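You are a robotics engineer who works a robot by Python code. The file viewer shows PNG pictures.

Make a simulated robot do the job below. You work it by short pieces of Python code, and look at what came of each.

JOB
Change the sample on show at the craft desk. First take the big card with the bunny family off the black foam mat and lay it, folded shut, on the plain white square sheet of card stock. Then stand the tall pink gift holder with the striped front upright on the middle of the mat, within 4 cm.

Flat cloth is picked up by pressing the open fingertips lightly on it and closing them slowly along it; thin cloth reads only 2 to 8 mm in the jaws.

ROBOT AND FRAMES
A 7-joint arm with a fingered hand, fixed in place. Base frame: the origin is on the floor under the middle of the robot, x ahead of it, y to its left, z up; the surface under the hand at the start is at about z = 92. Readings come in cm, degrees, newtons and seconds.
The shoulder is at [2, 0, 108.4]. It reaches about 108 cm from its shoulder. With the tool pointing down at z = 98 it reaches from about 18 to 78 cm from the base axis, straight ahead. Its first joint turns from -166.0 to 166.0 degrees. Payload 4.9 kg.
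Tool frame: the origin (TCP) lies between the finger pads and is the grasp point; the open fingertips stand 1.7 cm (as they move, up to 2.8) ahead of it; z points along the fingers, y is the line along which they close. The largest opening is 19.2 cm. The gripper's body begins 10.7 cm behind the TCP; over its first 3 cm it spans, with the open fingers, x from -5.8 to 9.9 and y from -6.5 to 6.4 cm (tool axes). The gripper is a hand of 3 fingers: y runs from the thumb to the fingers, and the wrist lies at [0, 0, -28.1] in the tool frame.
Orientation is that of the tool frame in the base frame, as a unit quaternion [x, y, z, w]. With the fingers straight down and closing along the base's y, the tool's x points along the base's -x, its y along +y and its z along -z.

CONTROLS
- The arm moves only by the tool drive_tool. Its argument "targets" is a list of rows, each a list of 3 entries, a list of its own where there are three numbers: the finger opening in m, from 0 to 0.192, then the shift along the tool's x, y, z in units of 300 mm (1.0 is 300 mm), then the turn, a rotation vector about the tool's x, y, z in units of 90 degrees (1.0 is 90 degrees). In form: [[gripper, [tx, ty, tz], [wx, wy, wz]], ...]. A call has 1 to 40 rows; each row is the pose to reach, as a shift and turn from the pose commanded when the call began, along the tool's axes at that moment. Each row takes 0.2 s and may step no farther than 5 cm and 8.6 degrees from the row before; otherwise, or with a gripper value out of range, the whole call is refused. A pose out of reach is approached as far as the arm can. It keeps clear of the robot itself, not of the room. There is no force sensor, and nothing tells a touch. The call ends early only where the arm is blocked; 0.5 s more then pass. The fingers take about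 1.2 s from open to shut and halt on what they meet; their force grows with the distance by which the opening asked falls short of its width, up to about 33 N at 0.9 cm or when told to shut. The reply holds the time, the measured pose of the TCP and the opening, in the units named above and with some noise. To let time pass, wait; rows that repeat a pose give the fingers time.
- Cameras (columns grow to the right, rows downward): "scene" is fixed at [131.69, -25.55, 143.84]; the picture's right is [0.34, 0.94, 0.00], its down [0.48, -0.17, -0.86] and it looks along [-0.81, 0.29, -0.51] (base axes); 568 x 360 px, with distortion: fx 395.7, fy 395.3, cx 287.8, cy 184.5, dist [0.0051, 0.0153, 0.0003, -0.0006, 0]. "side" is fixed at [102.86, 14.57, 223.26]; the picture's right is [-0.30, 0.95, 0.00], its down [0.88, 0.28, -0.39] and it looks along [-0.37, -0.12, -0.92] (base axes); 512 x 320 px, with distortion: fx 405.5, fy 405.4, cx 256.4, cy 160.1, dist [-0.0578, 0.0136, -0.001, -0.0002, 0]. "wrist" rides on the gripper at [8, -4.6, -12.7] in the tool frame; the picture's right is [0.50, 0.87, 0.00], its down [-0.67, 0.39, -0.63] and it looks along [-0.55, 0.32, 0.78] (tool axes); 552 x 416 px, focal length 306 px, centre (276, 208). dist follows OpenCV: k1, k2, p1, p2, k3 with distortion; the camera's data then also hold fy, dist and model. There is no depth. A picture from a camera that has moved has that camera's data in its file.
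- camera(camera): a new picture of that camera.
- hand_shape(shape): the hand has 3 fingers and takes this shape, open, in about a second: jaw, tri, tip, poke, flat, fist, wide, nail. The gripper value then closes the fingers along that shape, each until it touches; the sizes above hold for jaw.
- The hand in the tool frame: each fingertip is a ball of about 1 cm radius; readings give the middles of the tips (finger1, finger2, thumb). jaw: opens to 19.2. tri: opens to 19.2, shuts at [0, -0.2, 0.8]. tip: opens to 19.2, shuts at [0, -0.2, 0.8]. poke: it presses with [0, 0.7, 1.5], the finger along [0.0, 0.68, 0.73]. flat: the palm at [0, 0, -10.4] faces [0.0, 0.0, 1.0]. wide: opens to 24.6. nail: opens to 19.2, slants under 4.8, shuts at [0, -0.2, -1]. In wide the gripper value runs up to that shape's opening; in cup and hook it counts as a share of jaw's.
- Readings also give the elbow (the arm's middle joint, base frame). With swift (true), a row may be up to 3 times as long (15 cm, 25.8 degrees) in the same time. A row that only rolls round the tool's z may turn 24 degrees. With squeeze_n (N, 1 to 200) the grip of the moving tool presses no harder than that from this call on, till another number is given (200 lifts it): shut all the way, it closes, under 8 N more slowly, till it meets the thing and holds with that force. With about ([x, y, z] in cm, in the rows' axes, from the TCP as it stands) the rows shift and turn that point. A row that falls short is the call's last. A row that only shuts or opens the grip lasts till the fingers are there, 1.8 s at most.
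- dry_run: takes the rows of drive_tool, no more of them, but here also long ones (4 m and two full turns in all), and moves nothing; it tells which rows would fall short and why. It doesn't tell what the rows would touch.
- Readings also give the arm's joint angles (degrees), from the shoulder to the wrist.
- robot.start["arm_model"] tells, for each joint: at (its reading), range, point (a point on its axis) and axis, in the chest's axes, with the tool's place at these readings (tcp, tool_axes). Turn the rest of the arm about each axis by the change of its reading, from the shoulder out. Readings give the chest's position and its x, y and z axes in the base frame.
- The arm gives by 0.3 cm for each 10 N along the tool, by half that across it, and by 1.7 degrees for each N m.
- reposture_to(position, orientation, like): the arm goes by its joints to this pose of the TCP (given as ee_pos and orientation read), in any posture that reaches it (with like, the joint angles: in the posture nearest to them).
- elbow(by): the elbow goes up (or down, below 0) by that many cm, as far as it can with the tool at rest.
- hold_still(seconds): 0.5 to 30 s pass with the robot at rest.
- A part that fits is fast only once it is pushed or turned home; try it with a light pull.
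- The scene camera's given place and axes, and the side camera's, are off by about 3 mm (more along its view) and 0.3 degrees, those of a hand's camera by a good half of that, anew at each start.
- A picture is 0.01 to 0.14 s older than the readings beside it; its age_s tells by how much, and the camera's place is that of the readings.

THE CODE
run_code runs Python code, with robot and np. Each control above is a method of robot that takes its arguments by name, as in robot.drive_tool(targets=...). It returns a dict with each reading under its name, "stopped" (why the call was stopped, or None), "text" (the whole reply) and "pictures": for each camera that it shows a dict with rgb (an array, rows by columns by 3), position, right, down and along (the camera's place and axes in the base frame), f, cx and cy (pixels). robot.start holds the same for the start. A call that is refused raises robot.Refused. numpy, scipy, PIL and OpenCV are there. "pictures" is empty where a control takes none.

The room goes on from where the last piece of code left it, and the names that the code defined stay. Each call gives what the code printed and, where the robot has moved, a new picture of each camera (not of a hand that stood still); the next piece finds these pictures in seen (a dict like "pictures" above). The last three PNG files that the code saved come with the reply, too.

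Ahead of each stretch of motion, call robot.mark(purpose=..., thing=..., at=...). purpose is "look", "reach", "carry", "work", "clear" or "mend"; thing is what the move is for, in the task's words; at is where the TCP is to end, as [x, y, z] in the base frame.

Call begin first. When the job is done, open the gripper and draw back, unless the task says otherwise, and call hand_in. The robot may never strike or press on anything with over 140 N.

Request:
begin()

```text
The code runs in /workdir/runs/start0.
time_s: 0.0
ee_pos: [42.38, 16.57, 118.37]
orientation: [0.0, 1.0, 0.0, 0.0]
gripper_width: 19.18
shape: jaw
fingertips: [[9.09, 5.28, 0.84], [-9.17, 5.33, 0.75], [0.01, -10.61, 0.8]]
joint angles: [-31.3, -9.2, 8.5, 93.2, 0.0, 87.5, -58.7]
elbow: [2.89, 0.3, 144.43]
chest position: [0.05, -0.04, 108.29]
chest axes: [[1.0, -0.0002, 0.0], [0.0002, 1.0, -0.0001], [0.0, 0.0001, 1.0]]
at 0 s; pictures: scene, wrist, side
```

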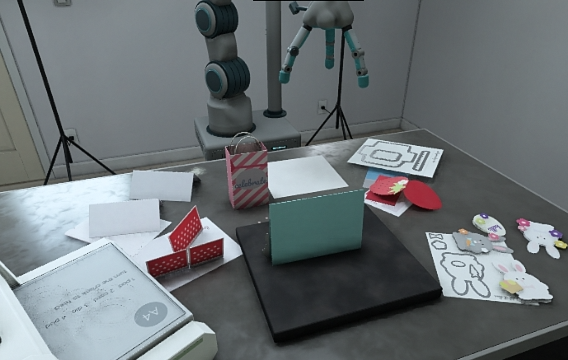

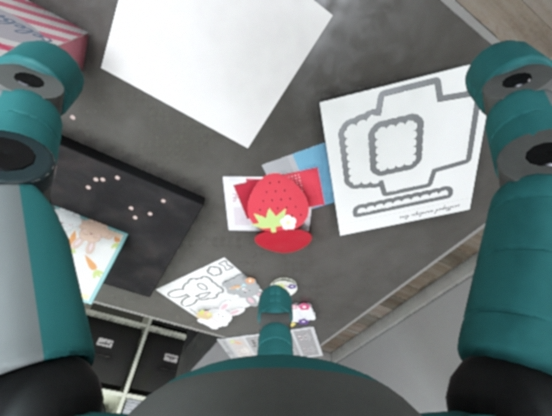

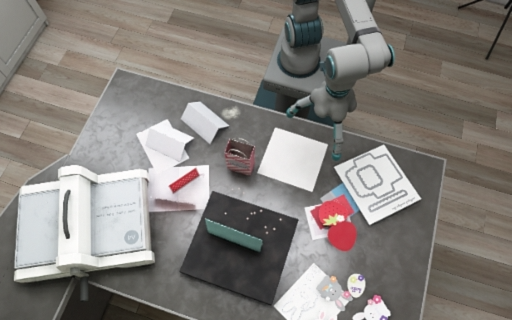

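```python
from PIL import Image
import cv2, os
print(robot.start.keys())
P=robot.start['pictures']
for k,v in P.items():
    print(k,{a:b for a,b in v.items() if a!='rgb'})
print(robot.start['arm_model'])
def crop(p,box,s,name):
    im=Image.fromarray(p['rgb'] if isinstance(p,dict) else p).crop(box)
    im=im.resize((im.width*s,im.height*s),Image.BICUBIC)
    im.save(name)
crop(P['scene'],(200,120,460,350),4,'a.png')
crop(P['side'],(165,115,345,310),5,'b.png')
crop(P['wrist'],(0,0,340,340),3,'c.png')
```

```text
dict_keys(['stopped', 'text', 'time_s', 'ee_pos', 'orientation', 'gripper_width', 'shape', 'fingertips', 'joint angles', 'elbow', 'chest position', 'chest axes', 'pictures', 'arm_model'])
scene {'position': array([131.69, -25.55, 143.84]), 'right': array([0.3406, 0.9402, 0.    ]), 'down': array([ 0.4758, -0.1723, -0.8625]), 'along': array([-0.811 ,  0.2938, -0.506 ]), 'f': 395.7, 'cx': 287.8, 'cy': 184.5, 'fy': 395.3, 'dist': array([ 0.0051,  0.0153,  0.0003, -0.0006,  0.    ]), 'model': 'radial', 'age_s': 0.041}
wrist {'position': array([ 34.27,  11.95, 131.2 ]), 'right': array([-0.501 ,  0.8655, -0.001 ]), 'down': array([0.6701, 0.3886, 0.6325]), 'along': array([ 0.5478,  0.3162, -0.7746]), 'f': 306.0, 'cx': 276.0, 'cy': 208.0, 'age_s': 0.034}
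side {'position': array([102.86,  14.57, 223.26]), 'right': array([-0.3044,  0.9525,  0.    ]), 'down': array([ 0.8756,  0.2798, -0.3936]), 'along': array([-0.3749, -0.1198, -0.9193]), 'f': 405.5, 'cx': 256.4, 'cy': 160.1, 'fy': 405.4, 'dist': array([-0.0578,  0.0136, -0.001 , -0.0002,  0.    ]), 'model': 'radial', 'age_s': 0.025}
{'at': [-31.34, -9.23, 8.5, 93.24, -0.01, 87.48, -58.65], 'range': [[-164.0, 164.0], [-84.0, 118.0], [-26.0, 95.0], [2.0, 147.0], [-164.0, 164.0], [-115.0, 115.0], [-172.0, 172.0]], 'point': [[2.0, 0.0, -17.32], [2.0, -0.01, 0.02], [-0.48, -1.51, 17.88], [2.71, 0.43, 36.01], [14.36, 7.52, 39.38], [42.35, 16.58, 38.12], [42.35, 16.58, 31.12]], 'axis': [[0.0, 0.0001, -1.0], [-0.5201, 0.8541, 0.0], [-0.5201, 0.8541, 0.0], [-0.5201, 0.8541, 0.0], [0.8533, 0.5196, -0.0439], [-0.5201, 0.8541, -0.0001], [0.0001, 0.0, -1.0]], 'slides': [False, False, False, False, False, False, False], 'tcp': [42.35, 16.57, 10.01], 'tool_axes': [[-1.0, 0.0002, -0.0001], [0.0002, 1.0, 0.0], [0.0001, 0.0, -1.0]]}
at 0 s; pictures: a.png, b.png, c.png
```

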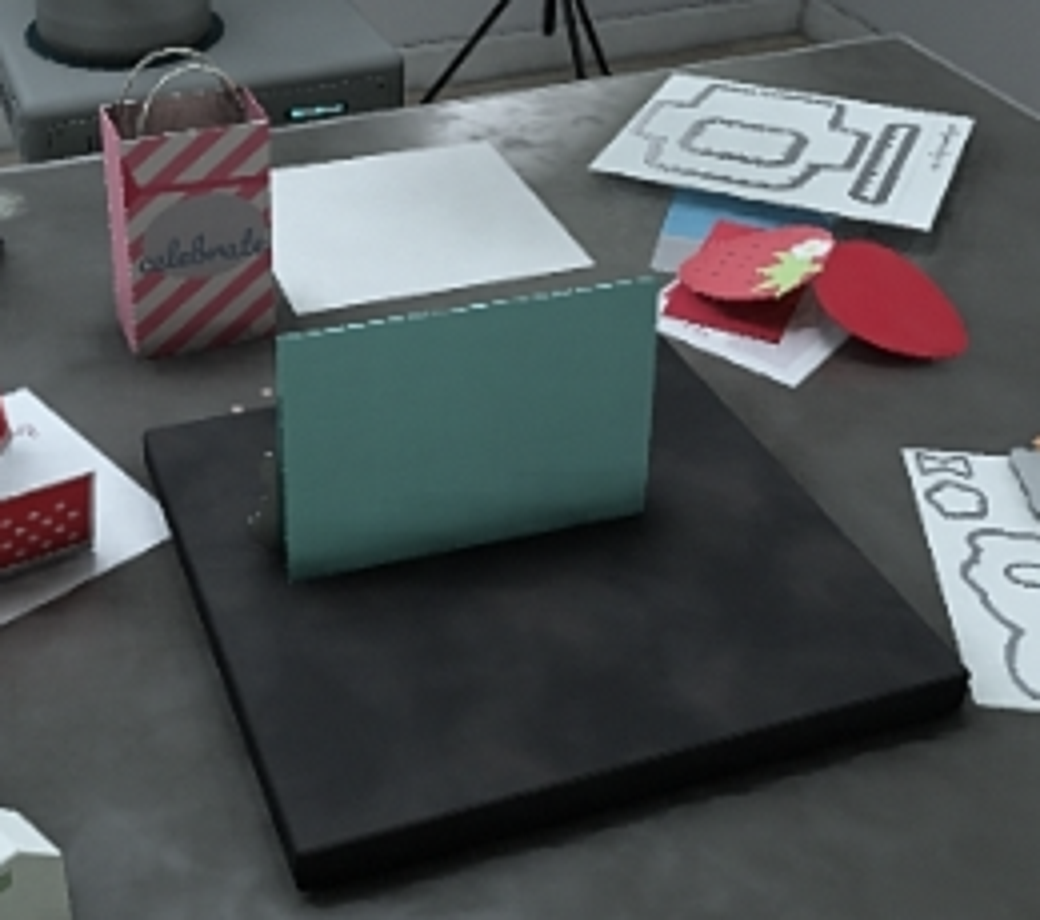

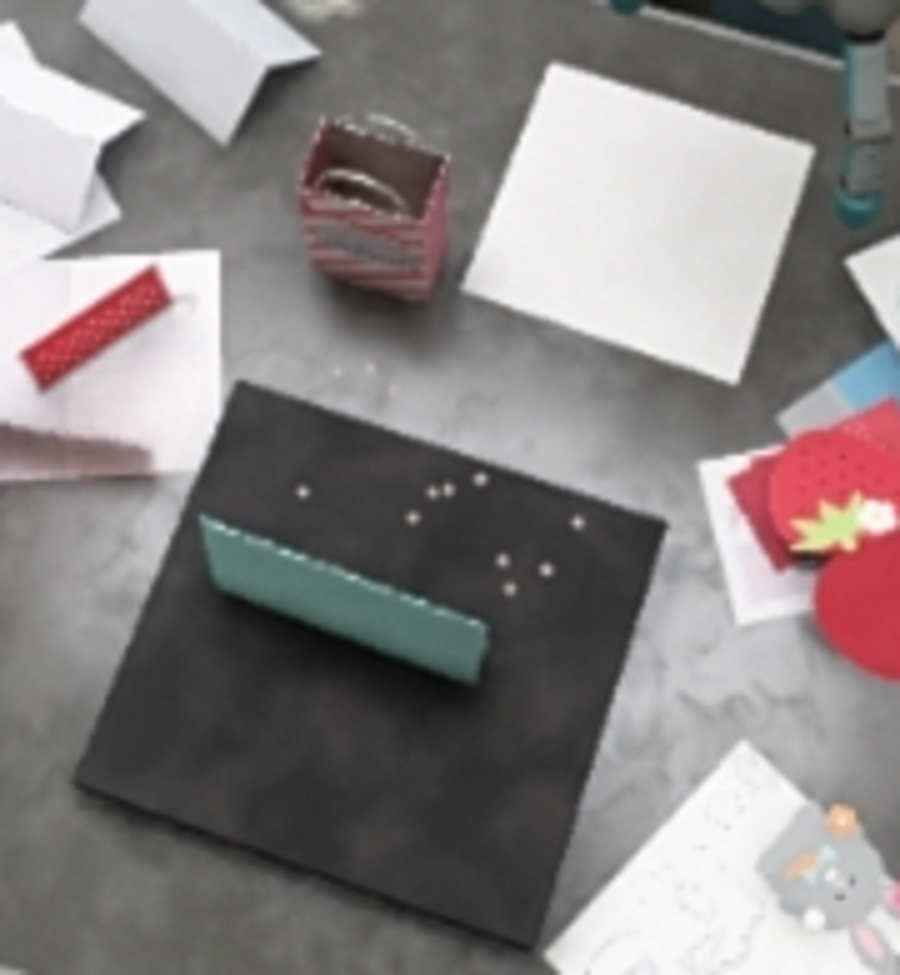

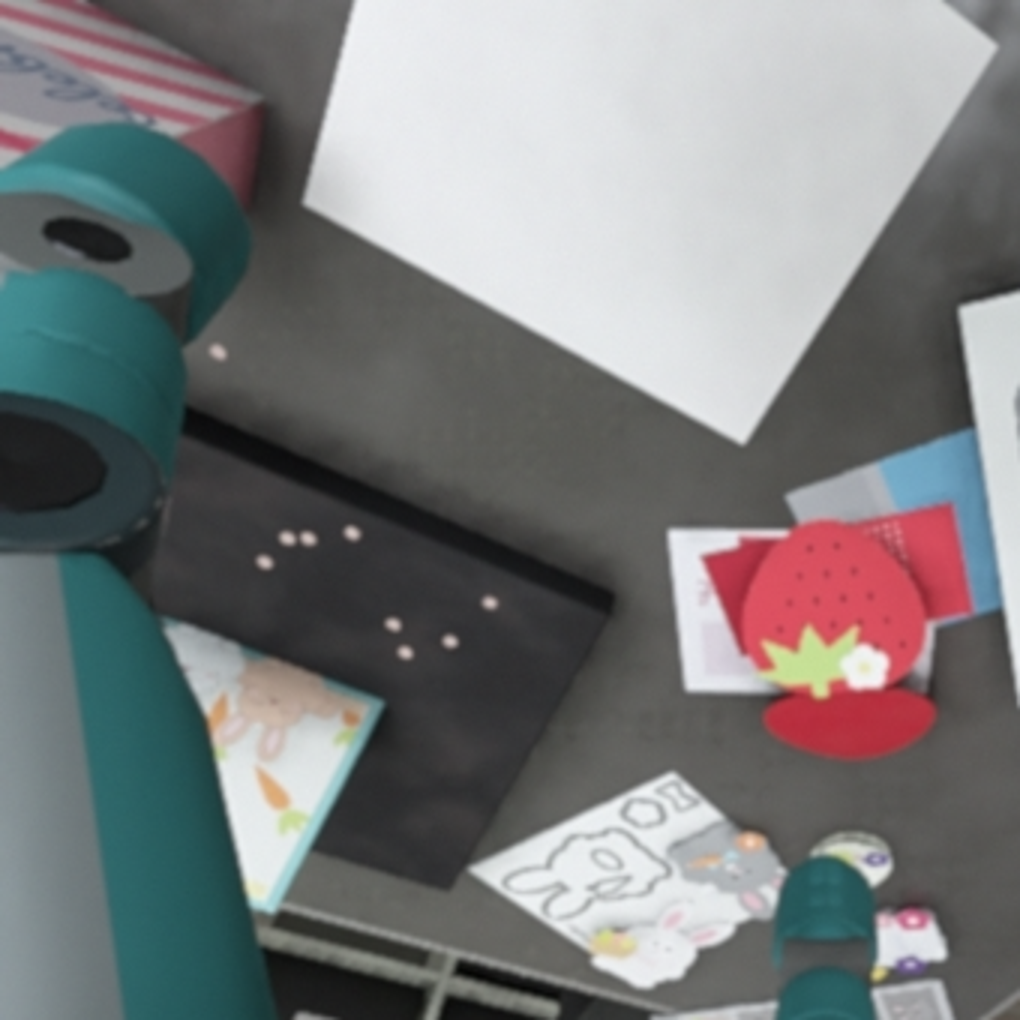

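```python
from scipy.spatial.transform import Rotation as Rot
np.set_printoptions(precision=2,suppress=True)
def KD(p):
    K=np.array([[p['f'],0,p['cx']],[0,p.get('fy',p['f']),p['cy']],[0,0,1.]])
    D=np.array(p.get('dist',np.zeros(5)),float)
    return K,D
def ray(p,uv):
    K,D=KD(p)
    n=cv2.undistortPoints(np.array([[uv]],float),K,D)[0,0]
    d=n[0]*np.array(p['right'])+n[1]*np.array(p['down'])+np.array(p['along'])
    return np.array(p['position'],float),d/np.linalg.norm(d)
def onz(p,uv,z):
    o,d=ray(p,uv); return o+d*(z-o[2])/d[2]
def proj(p,X):
    K,D=KD(p)
    R=np.array([p['right'],p['down'],p['along']])
    Xc=(np.atleast_2d(np.array(X,float))-np.array(p['position']))@R.T
    uv,_=cv2.projectPoints(Xc,np.zeros(3),np.zeros(3),K,D)
    return uv[:,0,:]
def tri(*obs):
    A=np.zeros((3,3));b=np.zeros(3);rs=[]
    for p,uv in obs:
        o,d=ray(p,uv);M=np.eye(3)-np.outer(d,d);A+=M;b+=M@o;rs.append((o,M))
    X=np.linalg.solve(A,b)
    return X,np.array([np.linalg.norm(M@(X-o)) for o,M in rs])
S,D_,W=P['scene'],P['side'],P['wrist']
a=lambda x,y:(S,(200+(x+.5)/4-.5,120+(y+.5)/4-.5))
b=lambda x,y:(D_,(165+(x+.5)/5-.5,115+(y+.5)/5-.5))
c=lambda x,y:(W,((x+.5)/3-.5,(y+.5)/3-.5))
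pts={
'sheet FL':(a(297,314),b(461,290),c(303,204)),
'sheet FR':(a(594,264),b(738,384),c(745,444)),
'sheet BR':(a(487,141),b(815,148),c(998,46)),
'mat near-robot -y':(a(145,433),b(238,380)),
'mat near-robot +y':(b(667,522),c(612,612)),
'mat far -y':(a(297,855),b(77,778)),
'mat far +y':(a(968,670),b(535,945),c(450,888)),
'card top -y':(a(277,338),b(200,516)),
'card top +y':(a(657,277),b(487,624),c(272,912)),
'card back bot -y':(a(289,581),b(216,587)),
'card back bot +y':(a(643,512),b(476,685)),
'bag top front -y':(a(119,141),b(301,192)),
'bag top front +y':(a(268,122),b(425,222)),
'bag top back -y':(a(101,106),b(322,121)),
'bag top back +y':(a(246,88),b(449,156)),
'bag bot front -y':(a(136,358),b(317,270)),
'bag bot front +y':(a(276,334),b(428,299)),
}
for k,v in pts.items(): print(k,*tri(*v))
for z in (93,94,94.5): print('card front bottom +y',onz(*c(386,703),z), onz(*c(165,617),z))
print('bag back bot +y',onz(*c(264,100),92))
print('sheet BL',onz(*b(551,62),92))
crop(P['scene'],(255,190,295,275),12,'a.png')
crop(P['side'],(195,205,275,265),12,'b.png')
crop(P['scene'],(215,125,285,215),11,'c.png')
```

```text
sheet FL [53.74 -1.03 92.07] [0.1  0.1  0.19]
sheet FR [54.47 19.03 91.92] [0.1  0.16 0.08]
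sheet BR [35.46 19.85 91.83] [0.11 0.12 0.18]
mat near-robot -y [ 65.36 -13.01  94.24] [0.03 0.03]
mat near-robot +y [65.85 17.06 93.54] [0.01 0.01]
mat far -y [ 93.03 -13.7   93.92] [0.08 0.08]
mat far +y [93.78 16.44 93.95] [0.06 0.11 0.08]
card top -y [ 77.73  -9.45 107.01] [0.03 0.03]
card top +y [ 78.69   8.37 106.99] [0.1  0.17 0.11]
card back bot -y [79.07 -9.5  94.55] [0.08 0.08]
card back bot +y [79.89  8.32 94.21] [0.07 0.07]
bag top front -y [ 55.81 -11.13 106.39] [0.23 0.23]
bag top front +y [ 55.34  -2.87 106.04] [0.01 0.01]
bag top back -y [ 50.8  -11.28 106.37] [0.03 0.03]
bag top back +y [ 50.56  -2.78 106.08] [0.05 0.05]
bag bot front -y [ 55.39 -11.14  92.16] [0.19 0.19]
bag bot front +y [55.17 -2.84 91.95] [0.12 0.12]
card front bottom +y [79.16  8.32 93.  ] [78.59 -3.4  93.  ]
card front bottom +y [77.98  8.42 94.  ] [77.43 -3.   94.  ]
card front bottom +y [77.4   8.46 94.5 ] [76.85 -2.8  94.5 ]
bag back bot +y [50.59 -3.19 92.  ]
sheet BL [34.77 -0.14 92.  ]
at 0 s; pictures: a.png, b.png, c.png
```

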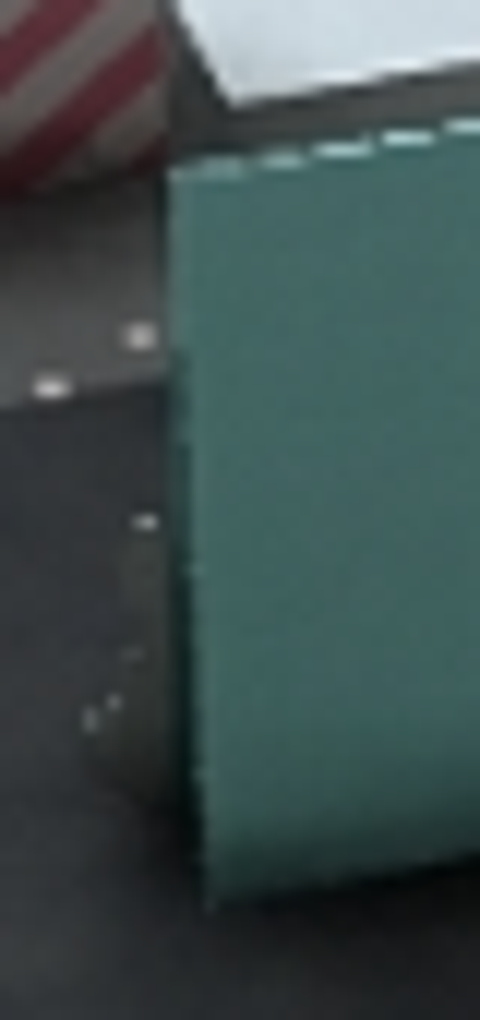

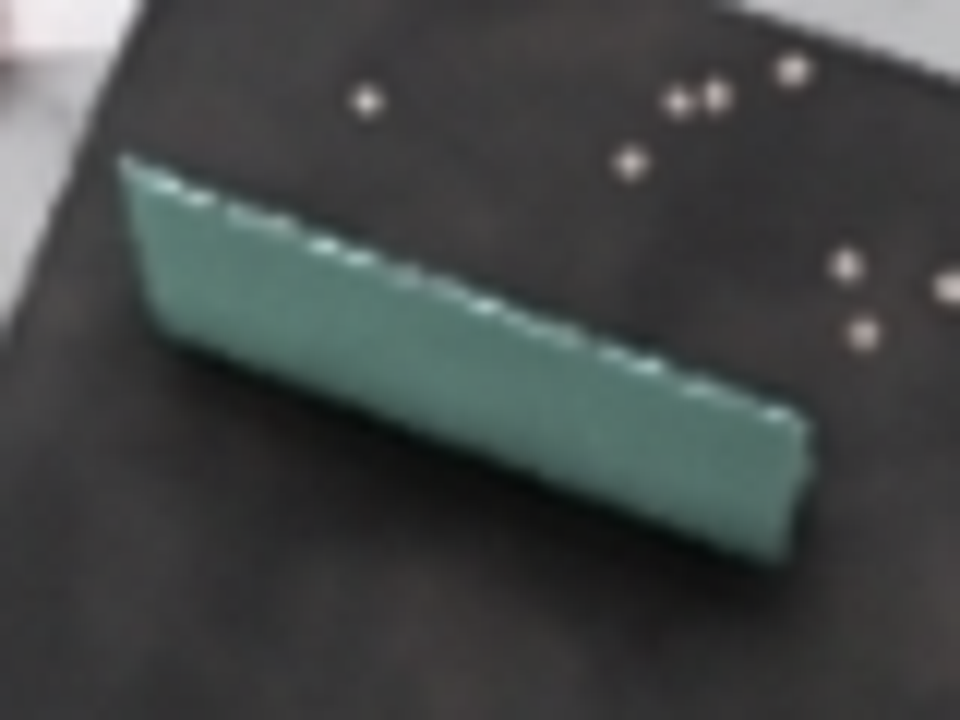

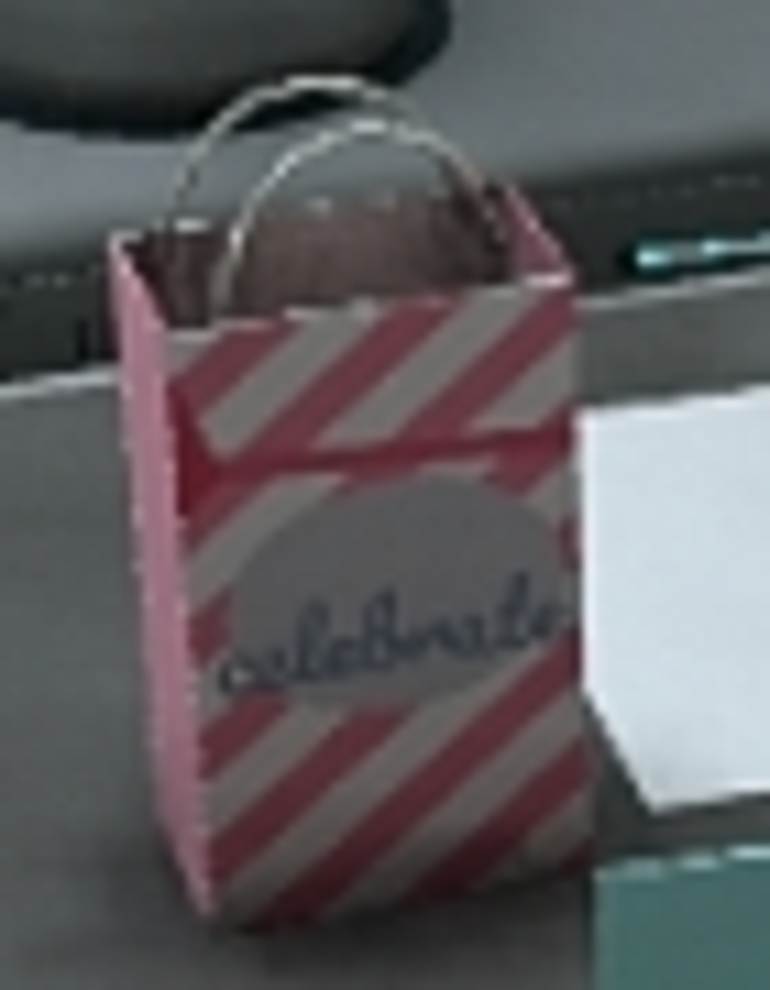

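```python
from scipy.spatial.transform import Slerp
from scipy.interpolate import CubicSpline, PchipInterpolator
crop(P['scene'],(265,0,385,100),8,'a.png')
crop(P['side'],(260,0,400,170),6,'b.png')
print('front bottom -y',onz(S,(255+168/12,190+812/12),94.1))
cmd={'p':np.array([42.36,16.57,118.38]),'R':Rot.from_quat([0,1,0,0]),'g':19.2}
def Rtool(yaw,tilt):
    # yaw: heading of tool y (thumb->fingers) about base z; tilt>0: fingers lean toward that heading
    R0=Rot.from_matrix(np.array([[0,1,0],[1,0,0],[0,0,-1.]]).T)
    return Rot.from_euler('z',yaw,degrees=True)*Rot.from_euler('y',-tilt,degrees=True)*R0
def rows_of(poses,base=None):
    base=base or cmd
    out=[]
    for p,R,g in poses:
        t=base['R'].inv().apply(np.array(p)-base['p'])/30
        w=(base['R'].inv()*R).as_rotvec(degrees=True)/90
        out.append([float(np.clip(g/100,0,0.192)),[float(x) for x in t],[float(x) for x in w]])
    return out
def steps(poses):
    pp=[(cmd['p'],cmd['R'],0)]+list(poses)
    return max(np.linalg.norm(np.array(a[0])-np.array(b[0])) for a,b in zip(pp,pp[1:])),max(np.degrees((a[1].inv()*b[1]).magnitude()) for a,b in zip(pp,pp[1:]))
def go(poses,**kw):
    global last
    r=robot.drive_tool(targets=rows_of(poses),**kw)
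    cmd['p'],cmd['R'],cmd['g']=np.array(poses[-1][0],float),poses[-1][1],poses[-1][2]
    last=r
    print(r['text'])
    print('cmd',cmd['p'],'err',np.array(r['ee_pos'])-cmd['p'],np.degrees((cmd['R'].inv()*Rot.from_quat(r['orientation'])).magnitude()).round(2),'stopped',r['stopped'])
    return r
def ease(n,a=0.3,b=0.3):
    t=np.linspace(0,1,1001)
    v=np.ones_like(t)
    if a>0: v=np.minimum(v,np.sin(np.clip(t/a,0,1)*np.pi/2))
    if b>0: v=np.minimum(v,np.sin(np.clip((1-t)/b,0,1)*np.pi/2))
    s=np.cumsum(v);s=(s-s[0])/(s[-1]-s[0])
    return np.interp(np.arange(1,n+1)/n,t,s)
def path(keys,n,a=0.3,b=0.3):
    # keys: (s, x,y,z, yaw, tilt, opening)
    k=np.array(keys,float); f=PchipInterpolator(k[:,0],k[:,1:])
    return [(v[:3],Rtool(v[3],v[4]),v[5]) for v in f(ease(n,a,b))]
print(Rtool(90,0).as_quat(), Rtool(0,10).as_matrix())
for nm,seq in {'pick':[([76.5,-0.5,113],Rtool(-3,10),6),([78.3,-0.5,105.5],Rtool(-3,10),6),([77,0,110],Rtool(-3,10),0)],
 'lay45':[([76.5,-0.5,113],Rtool(-3,10),6),([50,9.4,94.5],Rtool(0,-45),3)],
 'lay55':[([76.5,-0.5,113],Rtool(-3,10),6),([48,9.4,99],Rtool(0,-55),3),([51,9.4,94.5],Rtool(0,-55),3)],
 'layside':[([76.5,-0.5,113],Rtool(-3,10),6),([44.6,15,94.5],Rtool(88,-60),3)],
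 'bag':[([53,-7,104],Rtool(0,0),10),([79.5,1.7,106],Rtool(0,10),10)]}.items():
    print(nm,robot.dry_run(targets=rows_of(seq))['text'])
```

```text
front bottom -y [76.45 -9.31 94.1 ]
[0. 1. 0. 0.] [[ 0.    0.98  0.17]
 [ 1.    0.    0.  ]
 [ 0.    0.17 -0.98]]
pick every row is in reach
fingertips at the last pose, as now bent (base frame): [[82.8, 8.8, 110.1], [81.9, -9.4, 110.1], [66.7, 0.5, 107.4]]
lay45 every row is in reach
fingertips at the last pose, as now bent (base frame): [[53.2, 18.5, 90.2], [53.2, 0.3, 90.2], [41.9, 9.4, 101.4]]
lay55 would fall short: row 2, 3 (row 2: joint 6 at its end (1 is at the shoulder); short by 7.7 cm and 17.0 degrees; no clear posture reaches the last pose from here; it does with the tool turned by [6.0, -11.0, -9.0] degrees about the base axes)
fingertips at the last pose, as now bent (base frame): [[53.4, 18.5, 89.7], [53.4, 0.3, 89.7], [44.3, 9.4, 102.7]]
layside every row is in reach
fingertips at the last pose, as now bent (base frame): [[35.6, 17.3, 89.5], [53.8, 16.6, 89.5], [44.4, 9.0, 103.3]]
bag every row is in reach
fingertips at the last pose, as now bent (base frame): [[84.9, 10.8, 106.1], [84.8, -7.4, 106.1], [69.2, 1.7, 103.4]]
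at 0 s; pictures: scene, wrist, side, a.png, b.png
```

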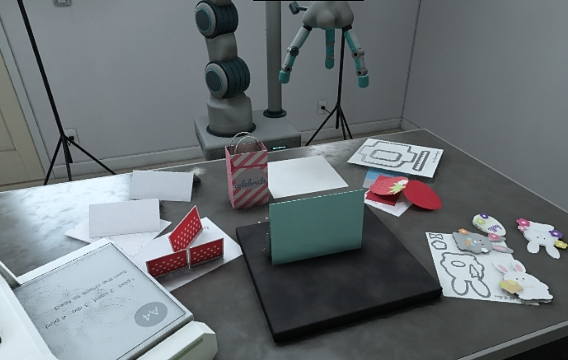

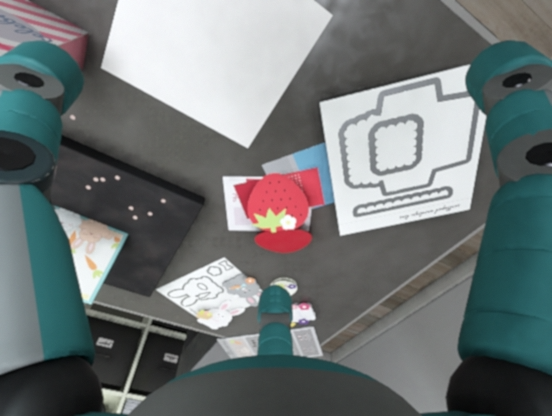

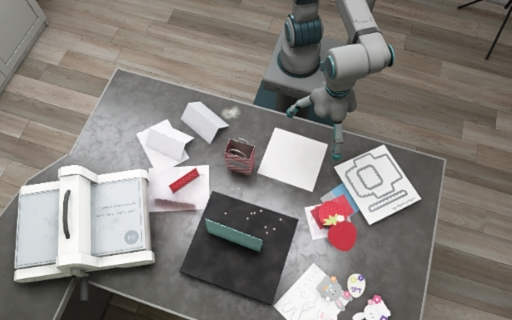

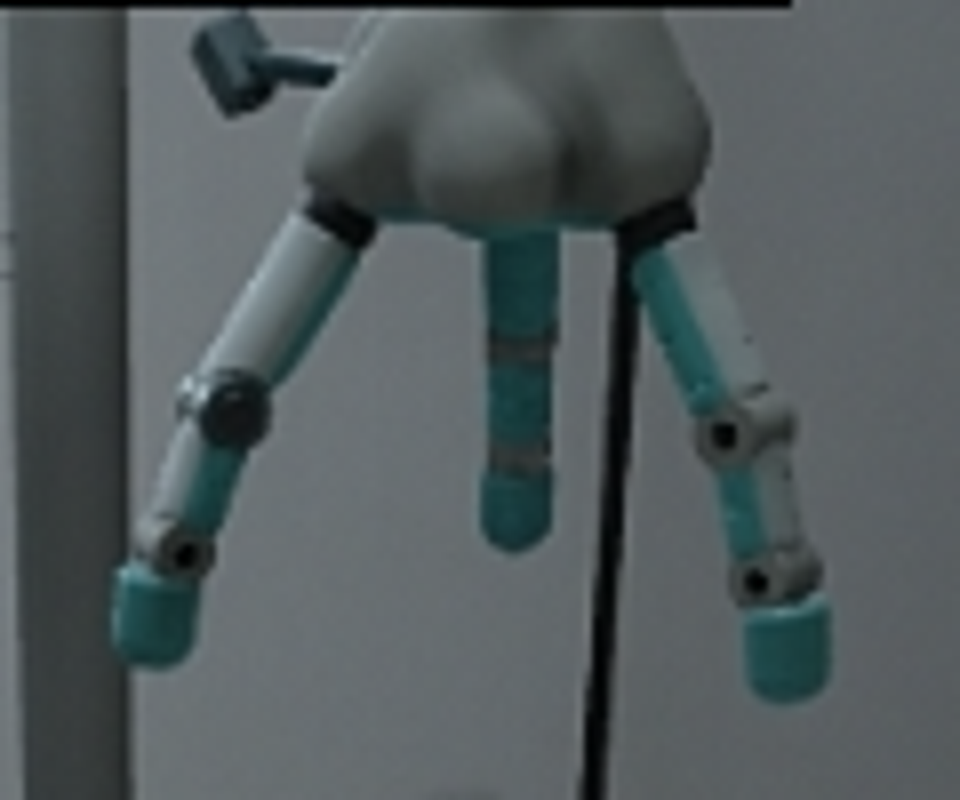

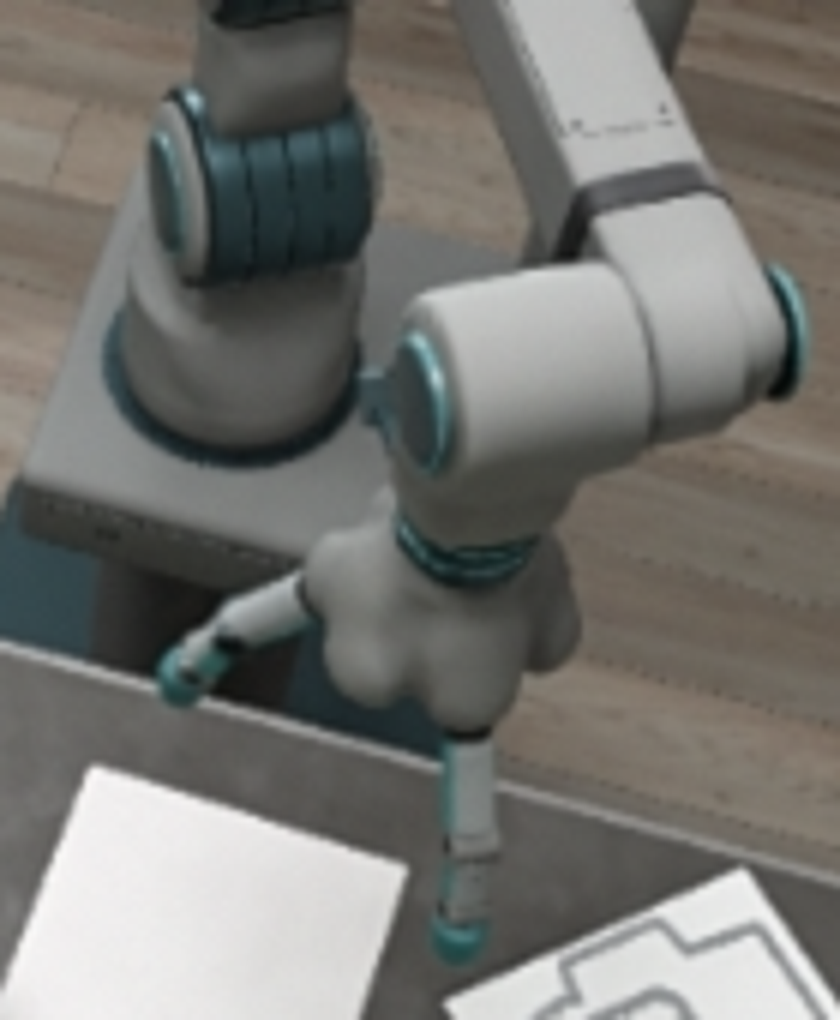

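```python
robot.mark(purpose='reach',thing='big card with the bunny family',at=[78.4,-0.55,105.6])
ps=path([(0,*cmd['p'],90,0,19.2),(0.45,60,8,118.3,48,4,13),(0.8,73.5,1.3,115.5,9,9,7.5),(1,77.5,-0.5,111.5,-3,10,6)],17,0.25,0.3)
print(steps(ps))
print(robot.dry_run(targets=rows_of(ps))['text'])
r=go(ps)
```

```text
(np.float64(3.5491582073887655), np.float64(9.155271431466247))
every row is in reach
fingertips at the last pose, as now bent (base frame): [[83.3, 8.3, 111.6], [82.4, -9.9, 111.6], [67.2, 0.0, 108.9]]
Traceback (most recent call last):
  File "code4", line 6, in <module>
    r=go(ps)
  File "code3", line 25, in go
    r=robot.drive_tool(targets=rows_of(poses),**kw)
Refused: row 10 steps farther than a row can; nothing moved
at 0 s; pictures: scene, wrist, side
```

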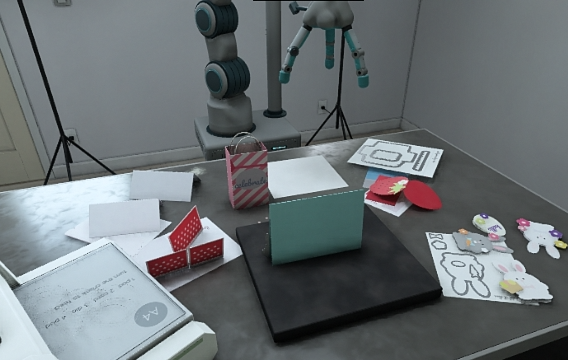

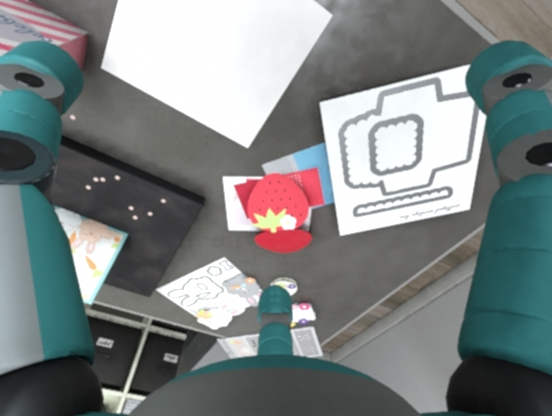

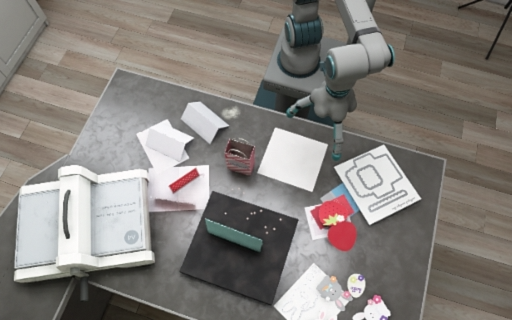

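```python
ps=path([(0,*cmd['p'],90,0,19.2),(0.45,60,8,118.3,45,4,13),(0.8,73.5,1.3,115.5,11,9,7.5),(1,77.5,-0.5,111.5,-3,10,6)],18,0.25,0.3)
print(steps(ps))
r=go(ps)
```

```text
(np.float64(3.3397232802777883), np.float64(7.213926711718334))
time_s: 4.1
ee_pos: [77.61, -0.66, 111.42]
orientation: [0.722, 0.686, 0.057, 0.064]
gripper_width: 6.01
shape: jaw
fingertips: [[3.43, 2.01, 0.82], [-3.45, 1.96, 0.8], [0.1, -4.01, 0.73]]
joint angles: [-5.3, 46.9, -0.3, 37.0, -1.6, 86.8, 8.2]
elbow: [30.91, 2.88, 130.16]
joints allow a turn about the tool's z of: [160.0, -180.0]
chest position: [0.06, -0.05, 108.29]
chest axes: [[1.0, -0.0002, -0.0001], [0.0002, 1.0, 0.0], [0.0001, 0.0, 1.0]]
cmd [ 77.5  -0.5 111.5] err [ 0.11 -0.16 -0.08] 0.36 stopped None
at 4 s; pictures: scene, wrist, side
```

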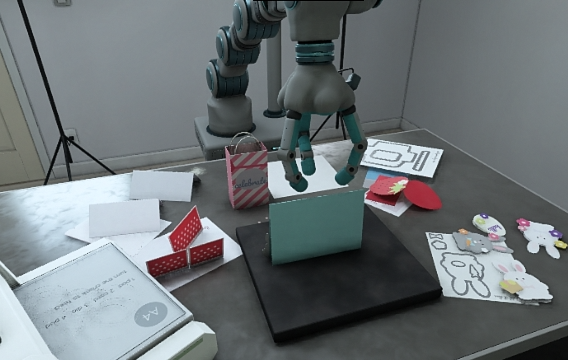

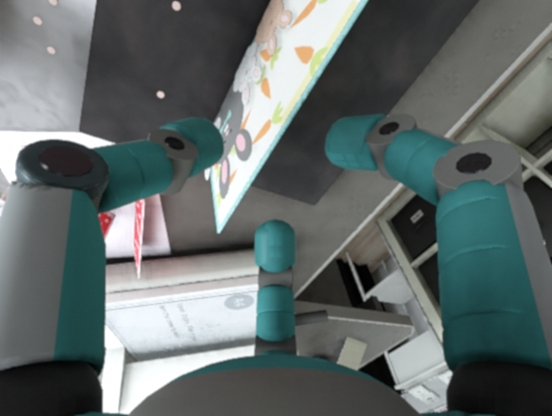

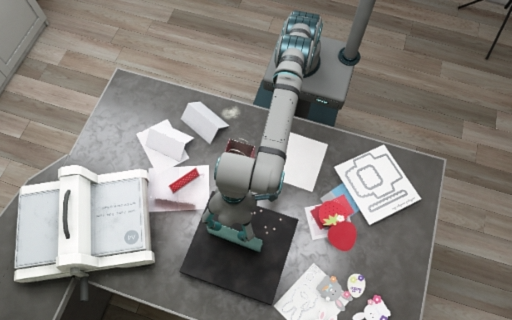

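```python
P1=dict(seen)
def overlay(p,box,s,name,pts=(),lines=()):
    im=np.array(Image.fromarray(p['rgb']).crop(box).resize(((box[2]-box[0])*s,(box[3]-box[1])*s),Image.BICUBIC))
    T=lambda X:((proj(p,X)-box[:2]+.5)*s-.5)
    for X in pts:
        u=T(X)[0]; cv2.circle(im,(int(u[0]),int(u[1])),3,(255,0,0),-1)
    for L in lines:
        u=T(np.array(L)); cv2.polylines(im,[u.round().astype(np.int32)],False,(255,0,255),1)
    Image.fromarray(im).save(name)
def tips(r):
    return Rot.from_quat(r['orientation']).apply(np.array(r['fingertips']))+np.array(r['ee_pos'])
print(tips(last))
L=[[(77.73,-9.45,107),(78.69,8.37,107)],[(76.45,-9.31,94.1),(77.6,8.4,94.1)],[(76.45,-9.31,94.1),(77.73,-9.45,107)]]
overlay(P1['wrist'],(130,0,430,300),3,'a.png',tips(last),L)
overlay(P1['scene'],(255,60,385,220),7,'b.png',tips(last),L[:1])
```

```text
[[ 79.9    2.65 110.94]
 [ 79.5   -4.21 110.99]
 [ 73.79  -0.37 110.02]]
at 4 s; pictures: a.png, b.png
```

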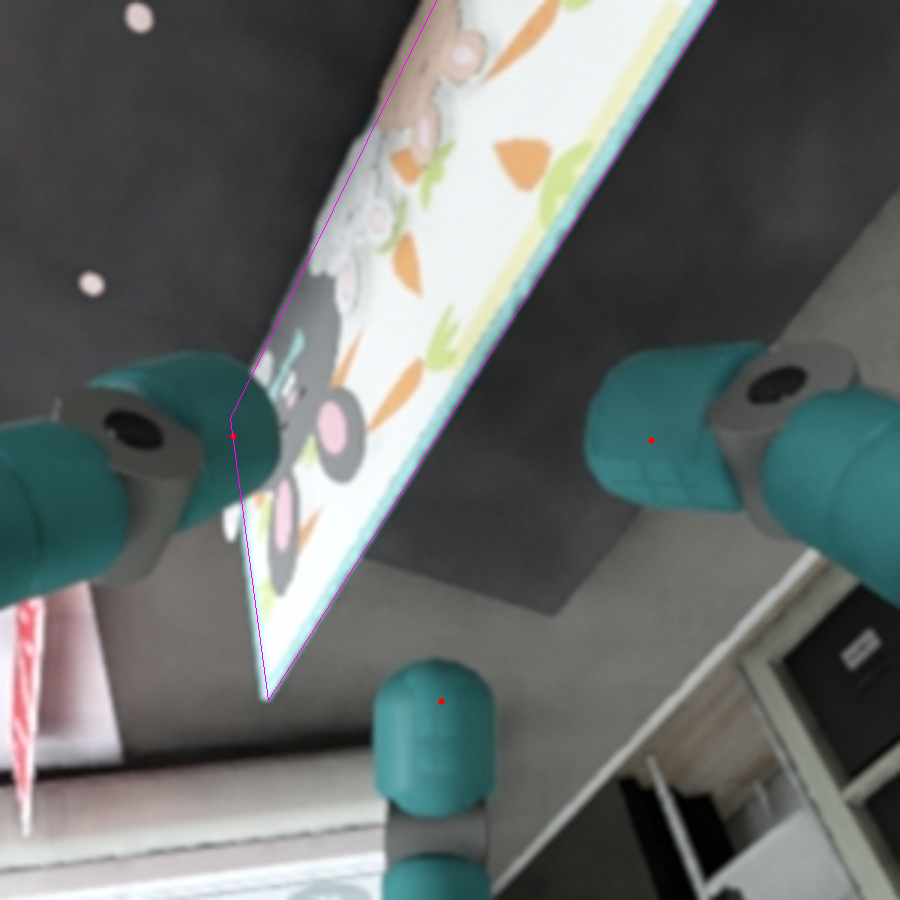

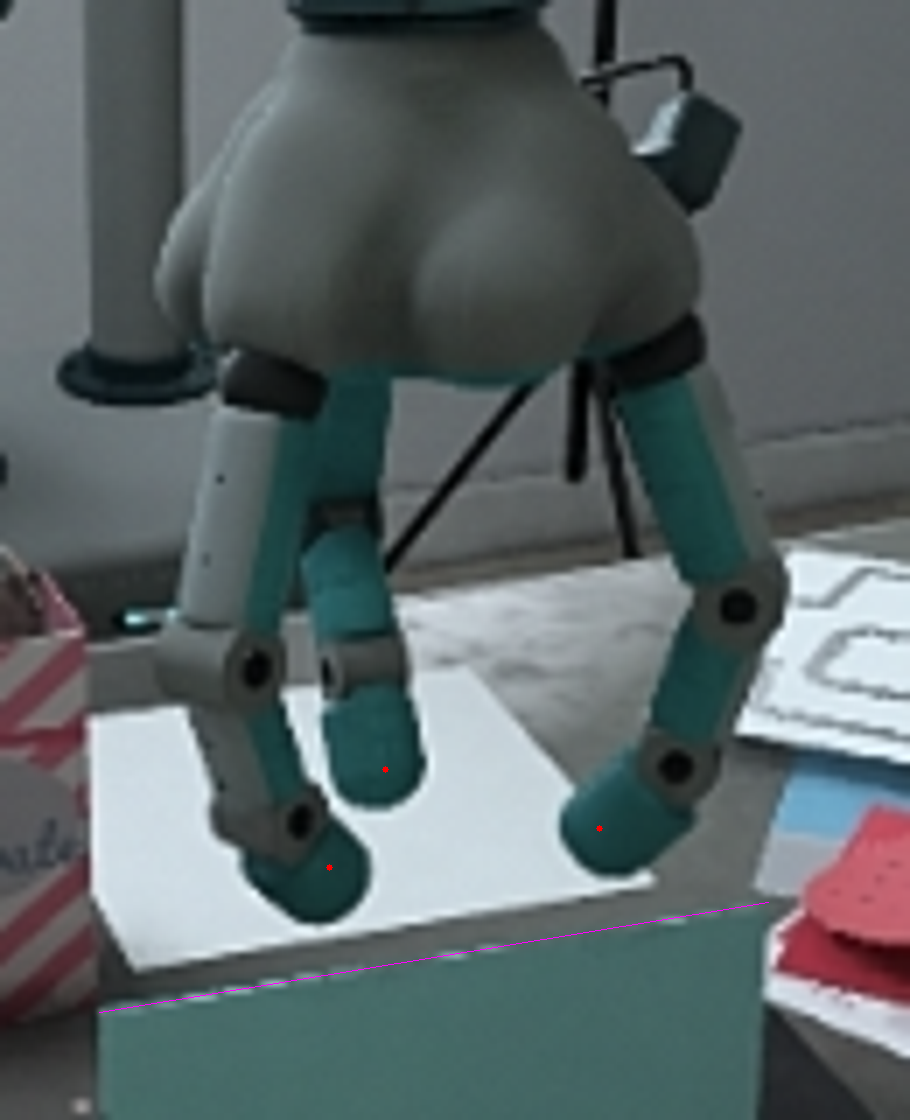

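```python
ps=path([(0,*cmd['p'],-3,10,6),(1,78.35,-0.5,105.85,-3,10,4.5)],6,0.35,0.45)
ps+=[(ps[-1][0],ps[-1][1],0)]
print(steps(ps))
r=go(ps,squeeze_n=10)
print(tips(r))
```

```text
(np.float64(1.342434430819227), np.float64(0.0))
time_s: 7.3
ee_pos: [78.35, -0.63, 105.77]
orientation: [0.722, 0.687, 0.057, 0.063]
gripper_width: 0.52
shape: jaw
fingertips: [[1.14, 0.52, 0.72], [-0.76, 0.52, 0.78], [-0.05, -1.25, 0.8]]
joint angles: [-5.3, 45.2, 3.6, 42.1, -1.6, 79.5, 8.4]
elbow: [30.81, 2.81, 129.99]
joints allow a turn about the tool's z of: [160.0, -180.0]
chest position: [0.06, -0.05, 108.29]
chest axes: [[1.0, -0.0002, -0.0001], [0.0002, 1.0, 0.0], [0.0001, 0.0, 1.0]]
cmd [ 78.35  -0.5  105.85] err [ 0.   -0.13 -0.08] 0.38 stopped None
[[ 79.04   0.47 105.14]
 [ 78.96  -1.42 105.09]
 [ 77.25  -0.63 104.77]]
at 7 s; pictures: scene, wrist, side
```

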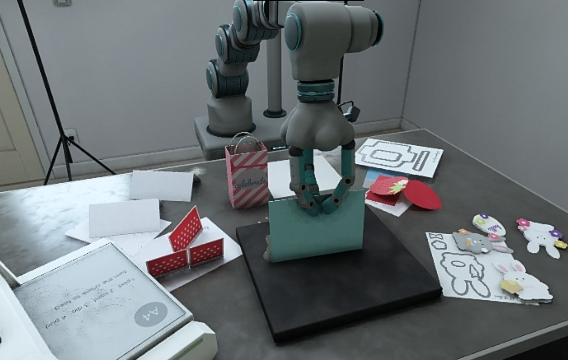

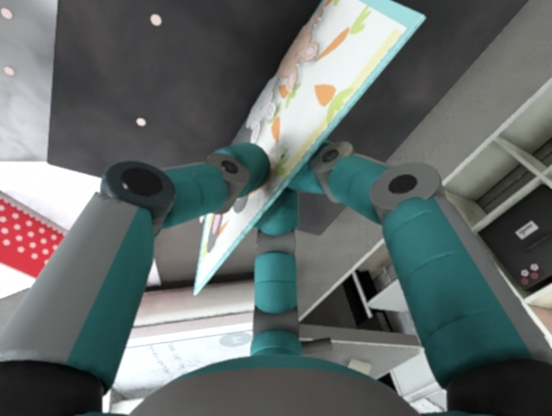

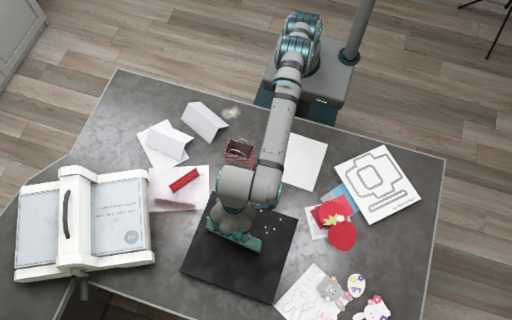

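```python
P2=dict(seen)
overlay(P2['wrist'],(160,0,450,310),3,'a.png',tips(last),L)
overlay(P2['scene'],(250,160,385,280),8,'b.png',tips(last),L+[[(79.07,-9.5,94.55),(79.89,8.32,94.21)]])
overlay(P2['side'],(195,195,285,275),10,'c.png',tips(last),L+[[(79.07,-9.5,94.55),(79.89,8.32,94.21)]])
```

```text
at 7 s; pictures: a.png, b.png, c.png
```

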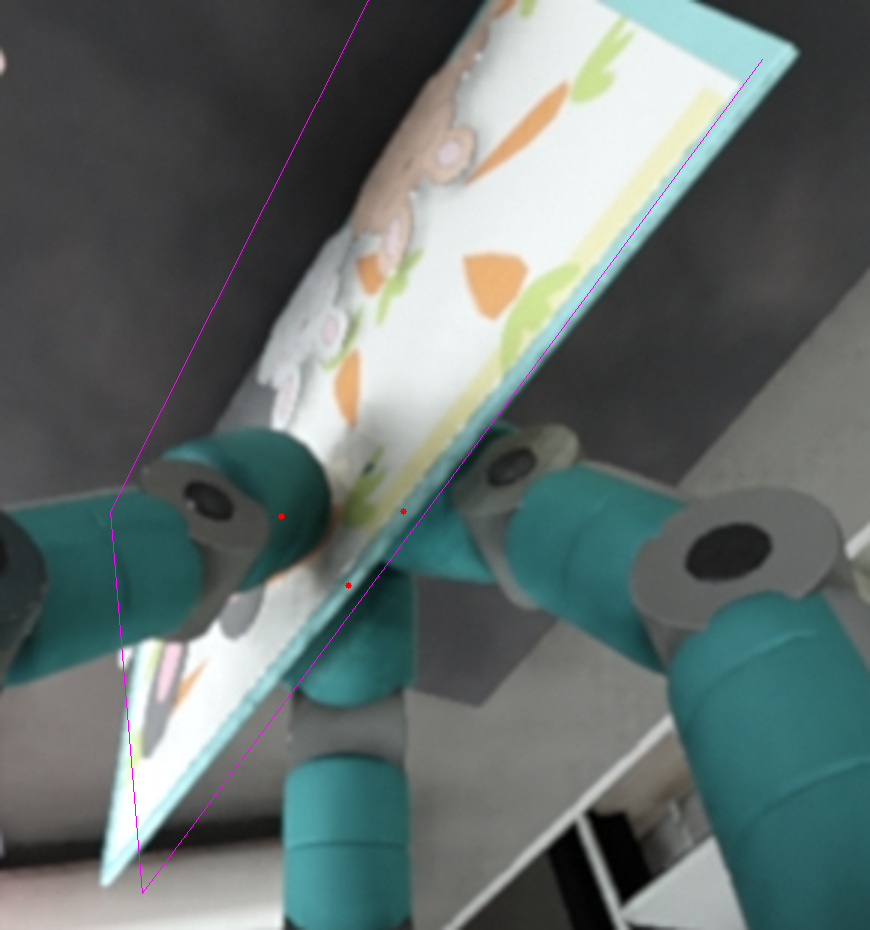

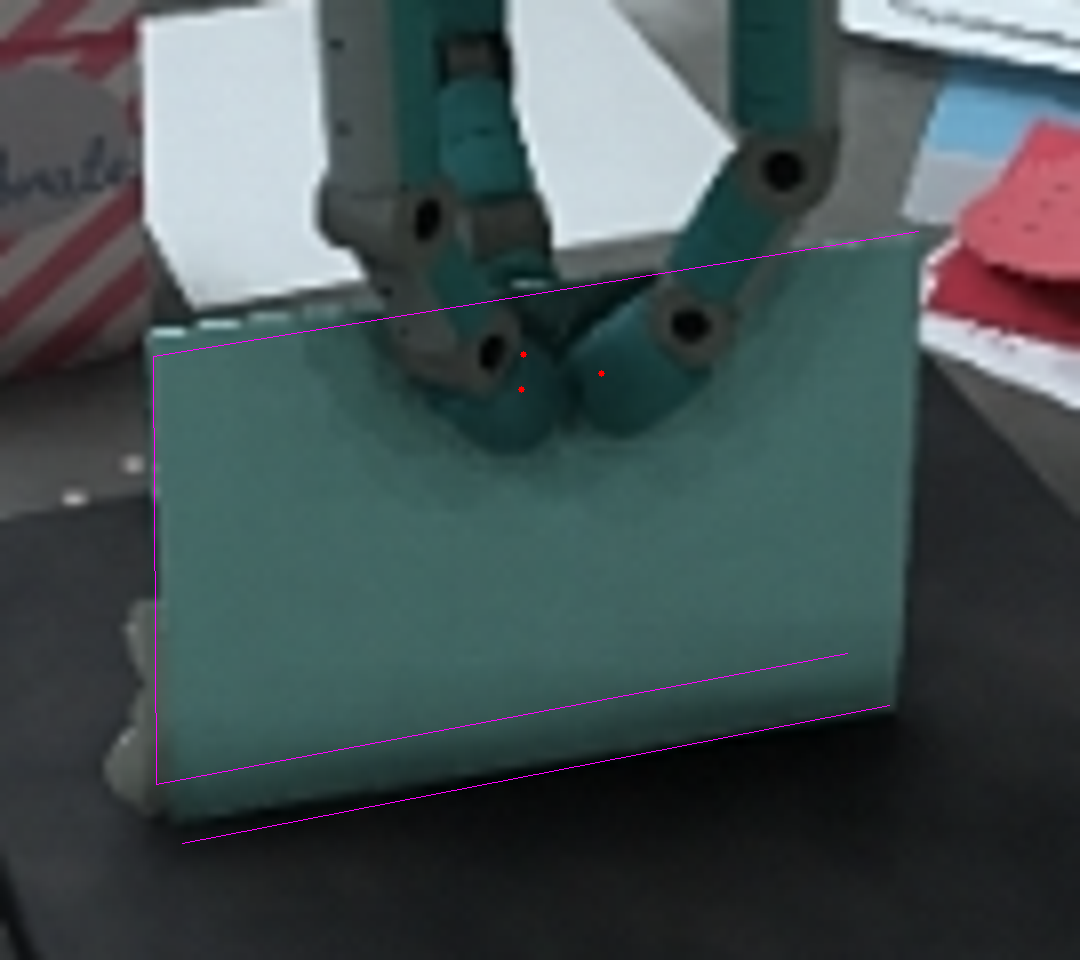

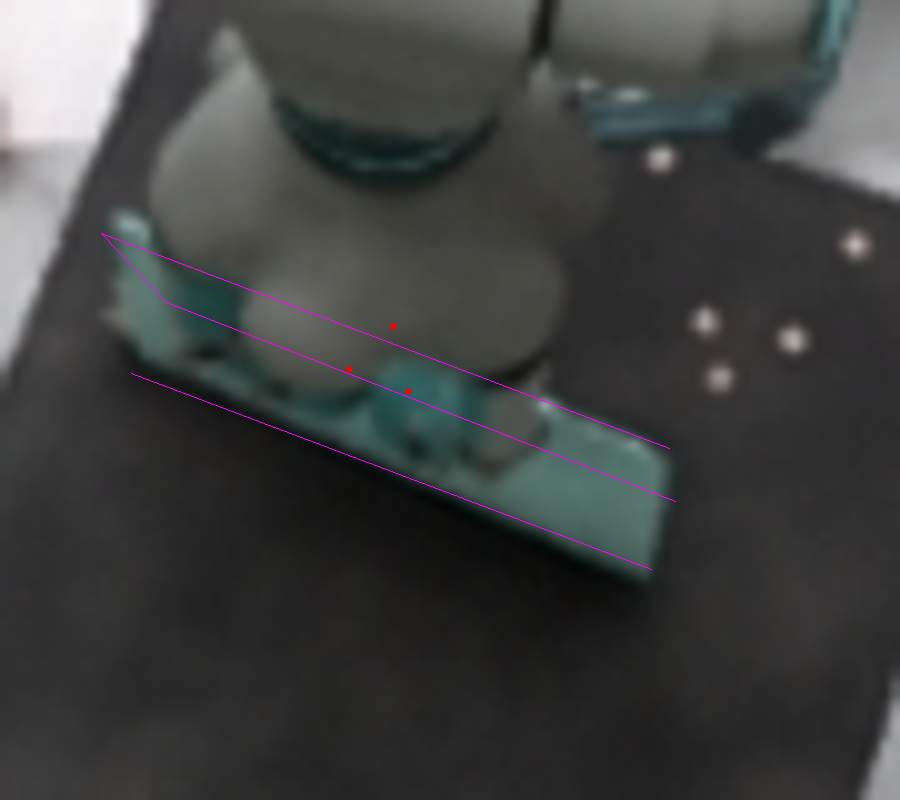

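```python
def mk(p,box,s): return lambda x,y:(p,(box[0]+(x+.5)/s-.5,box[1]+(y+.5)/s-.5))
w=mk(P2['wrist'],(160,0),3); s_=mk(P2['scene'],(250,160),8); d_=mk(P2['side'],(195,195),10)
C={'top-':tri(w(104,886),s_(147,329),d_(113,210)),'top+':tri(w(799,52),s_(920,234),d_(672,457)),
'bot-':tri(s_(171,824),d_(143,357)),'bot+':tri(s_(897,711),d_(650,580))}
Rm=Rot.from_quat(last['orientation']);pm=np.array(last['ee_pos'])
for k,(X,e) in C.items(): print(k,X,e,'tool',Rm.inv().apply(X-pm))
print(onz(*s_(171,824),94.1),onz(*s_(897,711),94.1),onz(*d_(143,357),94.1),onz(*d_(650,580),94.1))
print('bunny',tri(s_(103,770),d_(100,316)))
for t in (-40,-45,-48,-50):
    seq=[([70,6,110],Rtool(0,-5),0),([48,9.4,102],Rtool(2,t),0),([51,9.4,94.5],Rtool(2,t),0),([54,9.4,94.2],Rtool(2,t),0),([55,9.4,99],Rtool(2,t+10),0)]
    print(t,robot.dry_run(targets=rows_of(seq))['text'])
```

```text
top- [ 76.9   -9.32 107.08] [0.07 0.07 0.09] tool [-8.76 -0.79 -1.42]
top+ [ 78.91   8.49 107.05] [0.12 0.18 0.06] tool [ 9.13  0.33 -1.28]
bot- [78.4  -9.42 94.5 ] [0.12 0.12] tool [-8.73 -1.43 11.23]
bot+ [80.24  8.37 94.28] [0.03 0.03] tool [ 9.13 -0.52 11.53]
[77.88 -9.39 94.1 ] [80.02  8.47 94.1 ] [78.39 -9.39 94.1 ] [80.23  8.39 94.1 ]
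bunny (array([ 77.9 , -10.87,  96.14]), array([0.1, 0.1]))
-40 every row is in reach
fingertips at the last pose, as now bent (base frame): [[55.1, 10.5, 98.1], [55.1, 8.6, 98.0], [53.5, 9.3, 98.9]]
-45 every row is in reach
fingertips at the last pose, as now bent (base frame): [[55.0, 10.5, 98.1], [55.0, 8.6, 98.0], [53.5, 9.3, 99.1]]
-48 would fall short: row 2, 4 (row 2: joint 6 at its end (1 is at the shoulder); short by 1.4 cm and 3.0 degrees; another posture of the arm reaches the last pose)
fingertips at the last pose, as now bent (base frame): [[55.0, 10.5, 98.1], [54.9, 8.6, 98.1], [53.5, 9.3, 99.2]]
-50 would fall short: row 2, 3, 4, 5 (row 2: joint 6 at its end (1 is at the shoulder); short by 4.8 cm and 10.0 degrees; another posture of the arm reaches the last pose)
fingertips at the last pose, as now bent (base frame): [[55.0, 10.5, 98.1], [54.9, 8.6, 98.1], [53.5, 9.3, 99.2]]
at 7 s; pictures: scene, wrist, side
```

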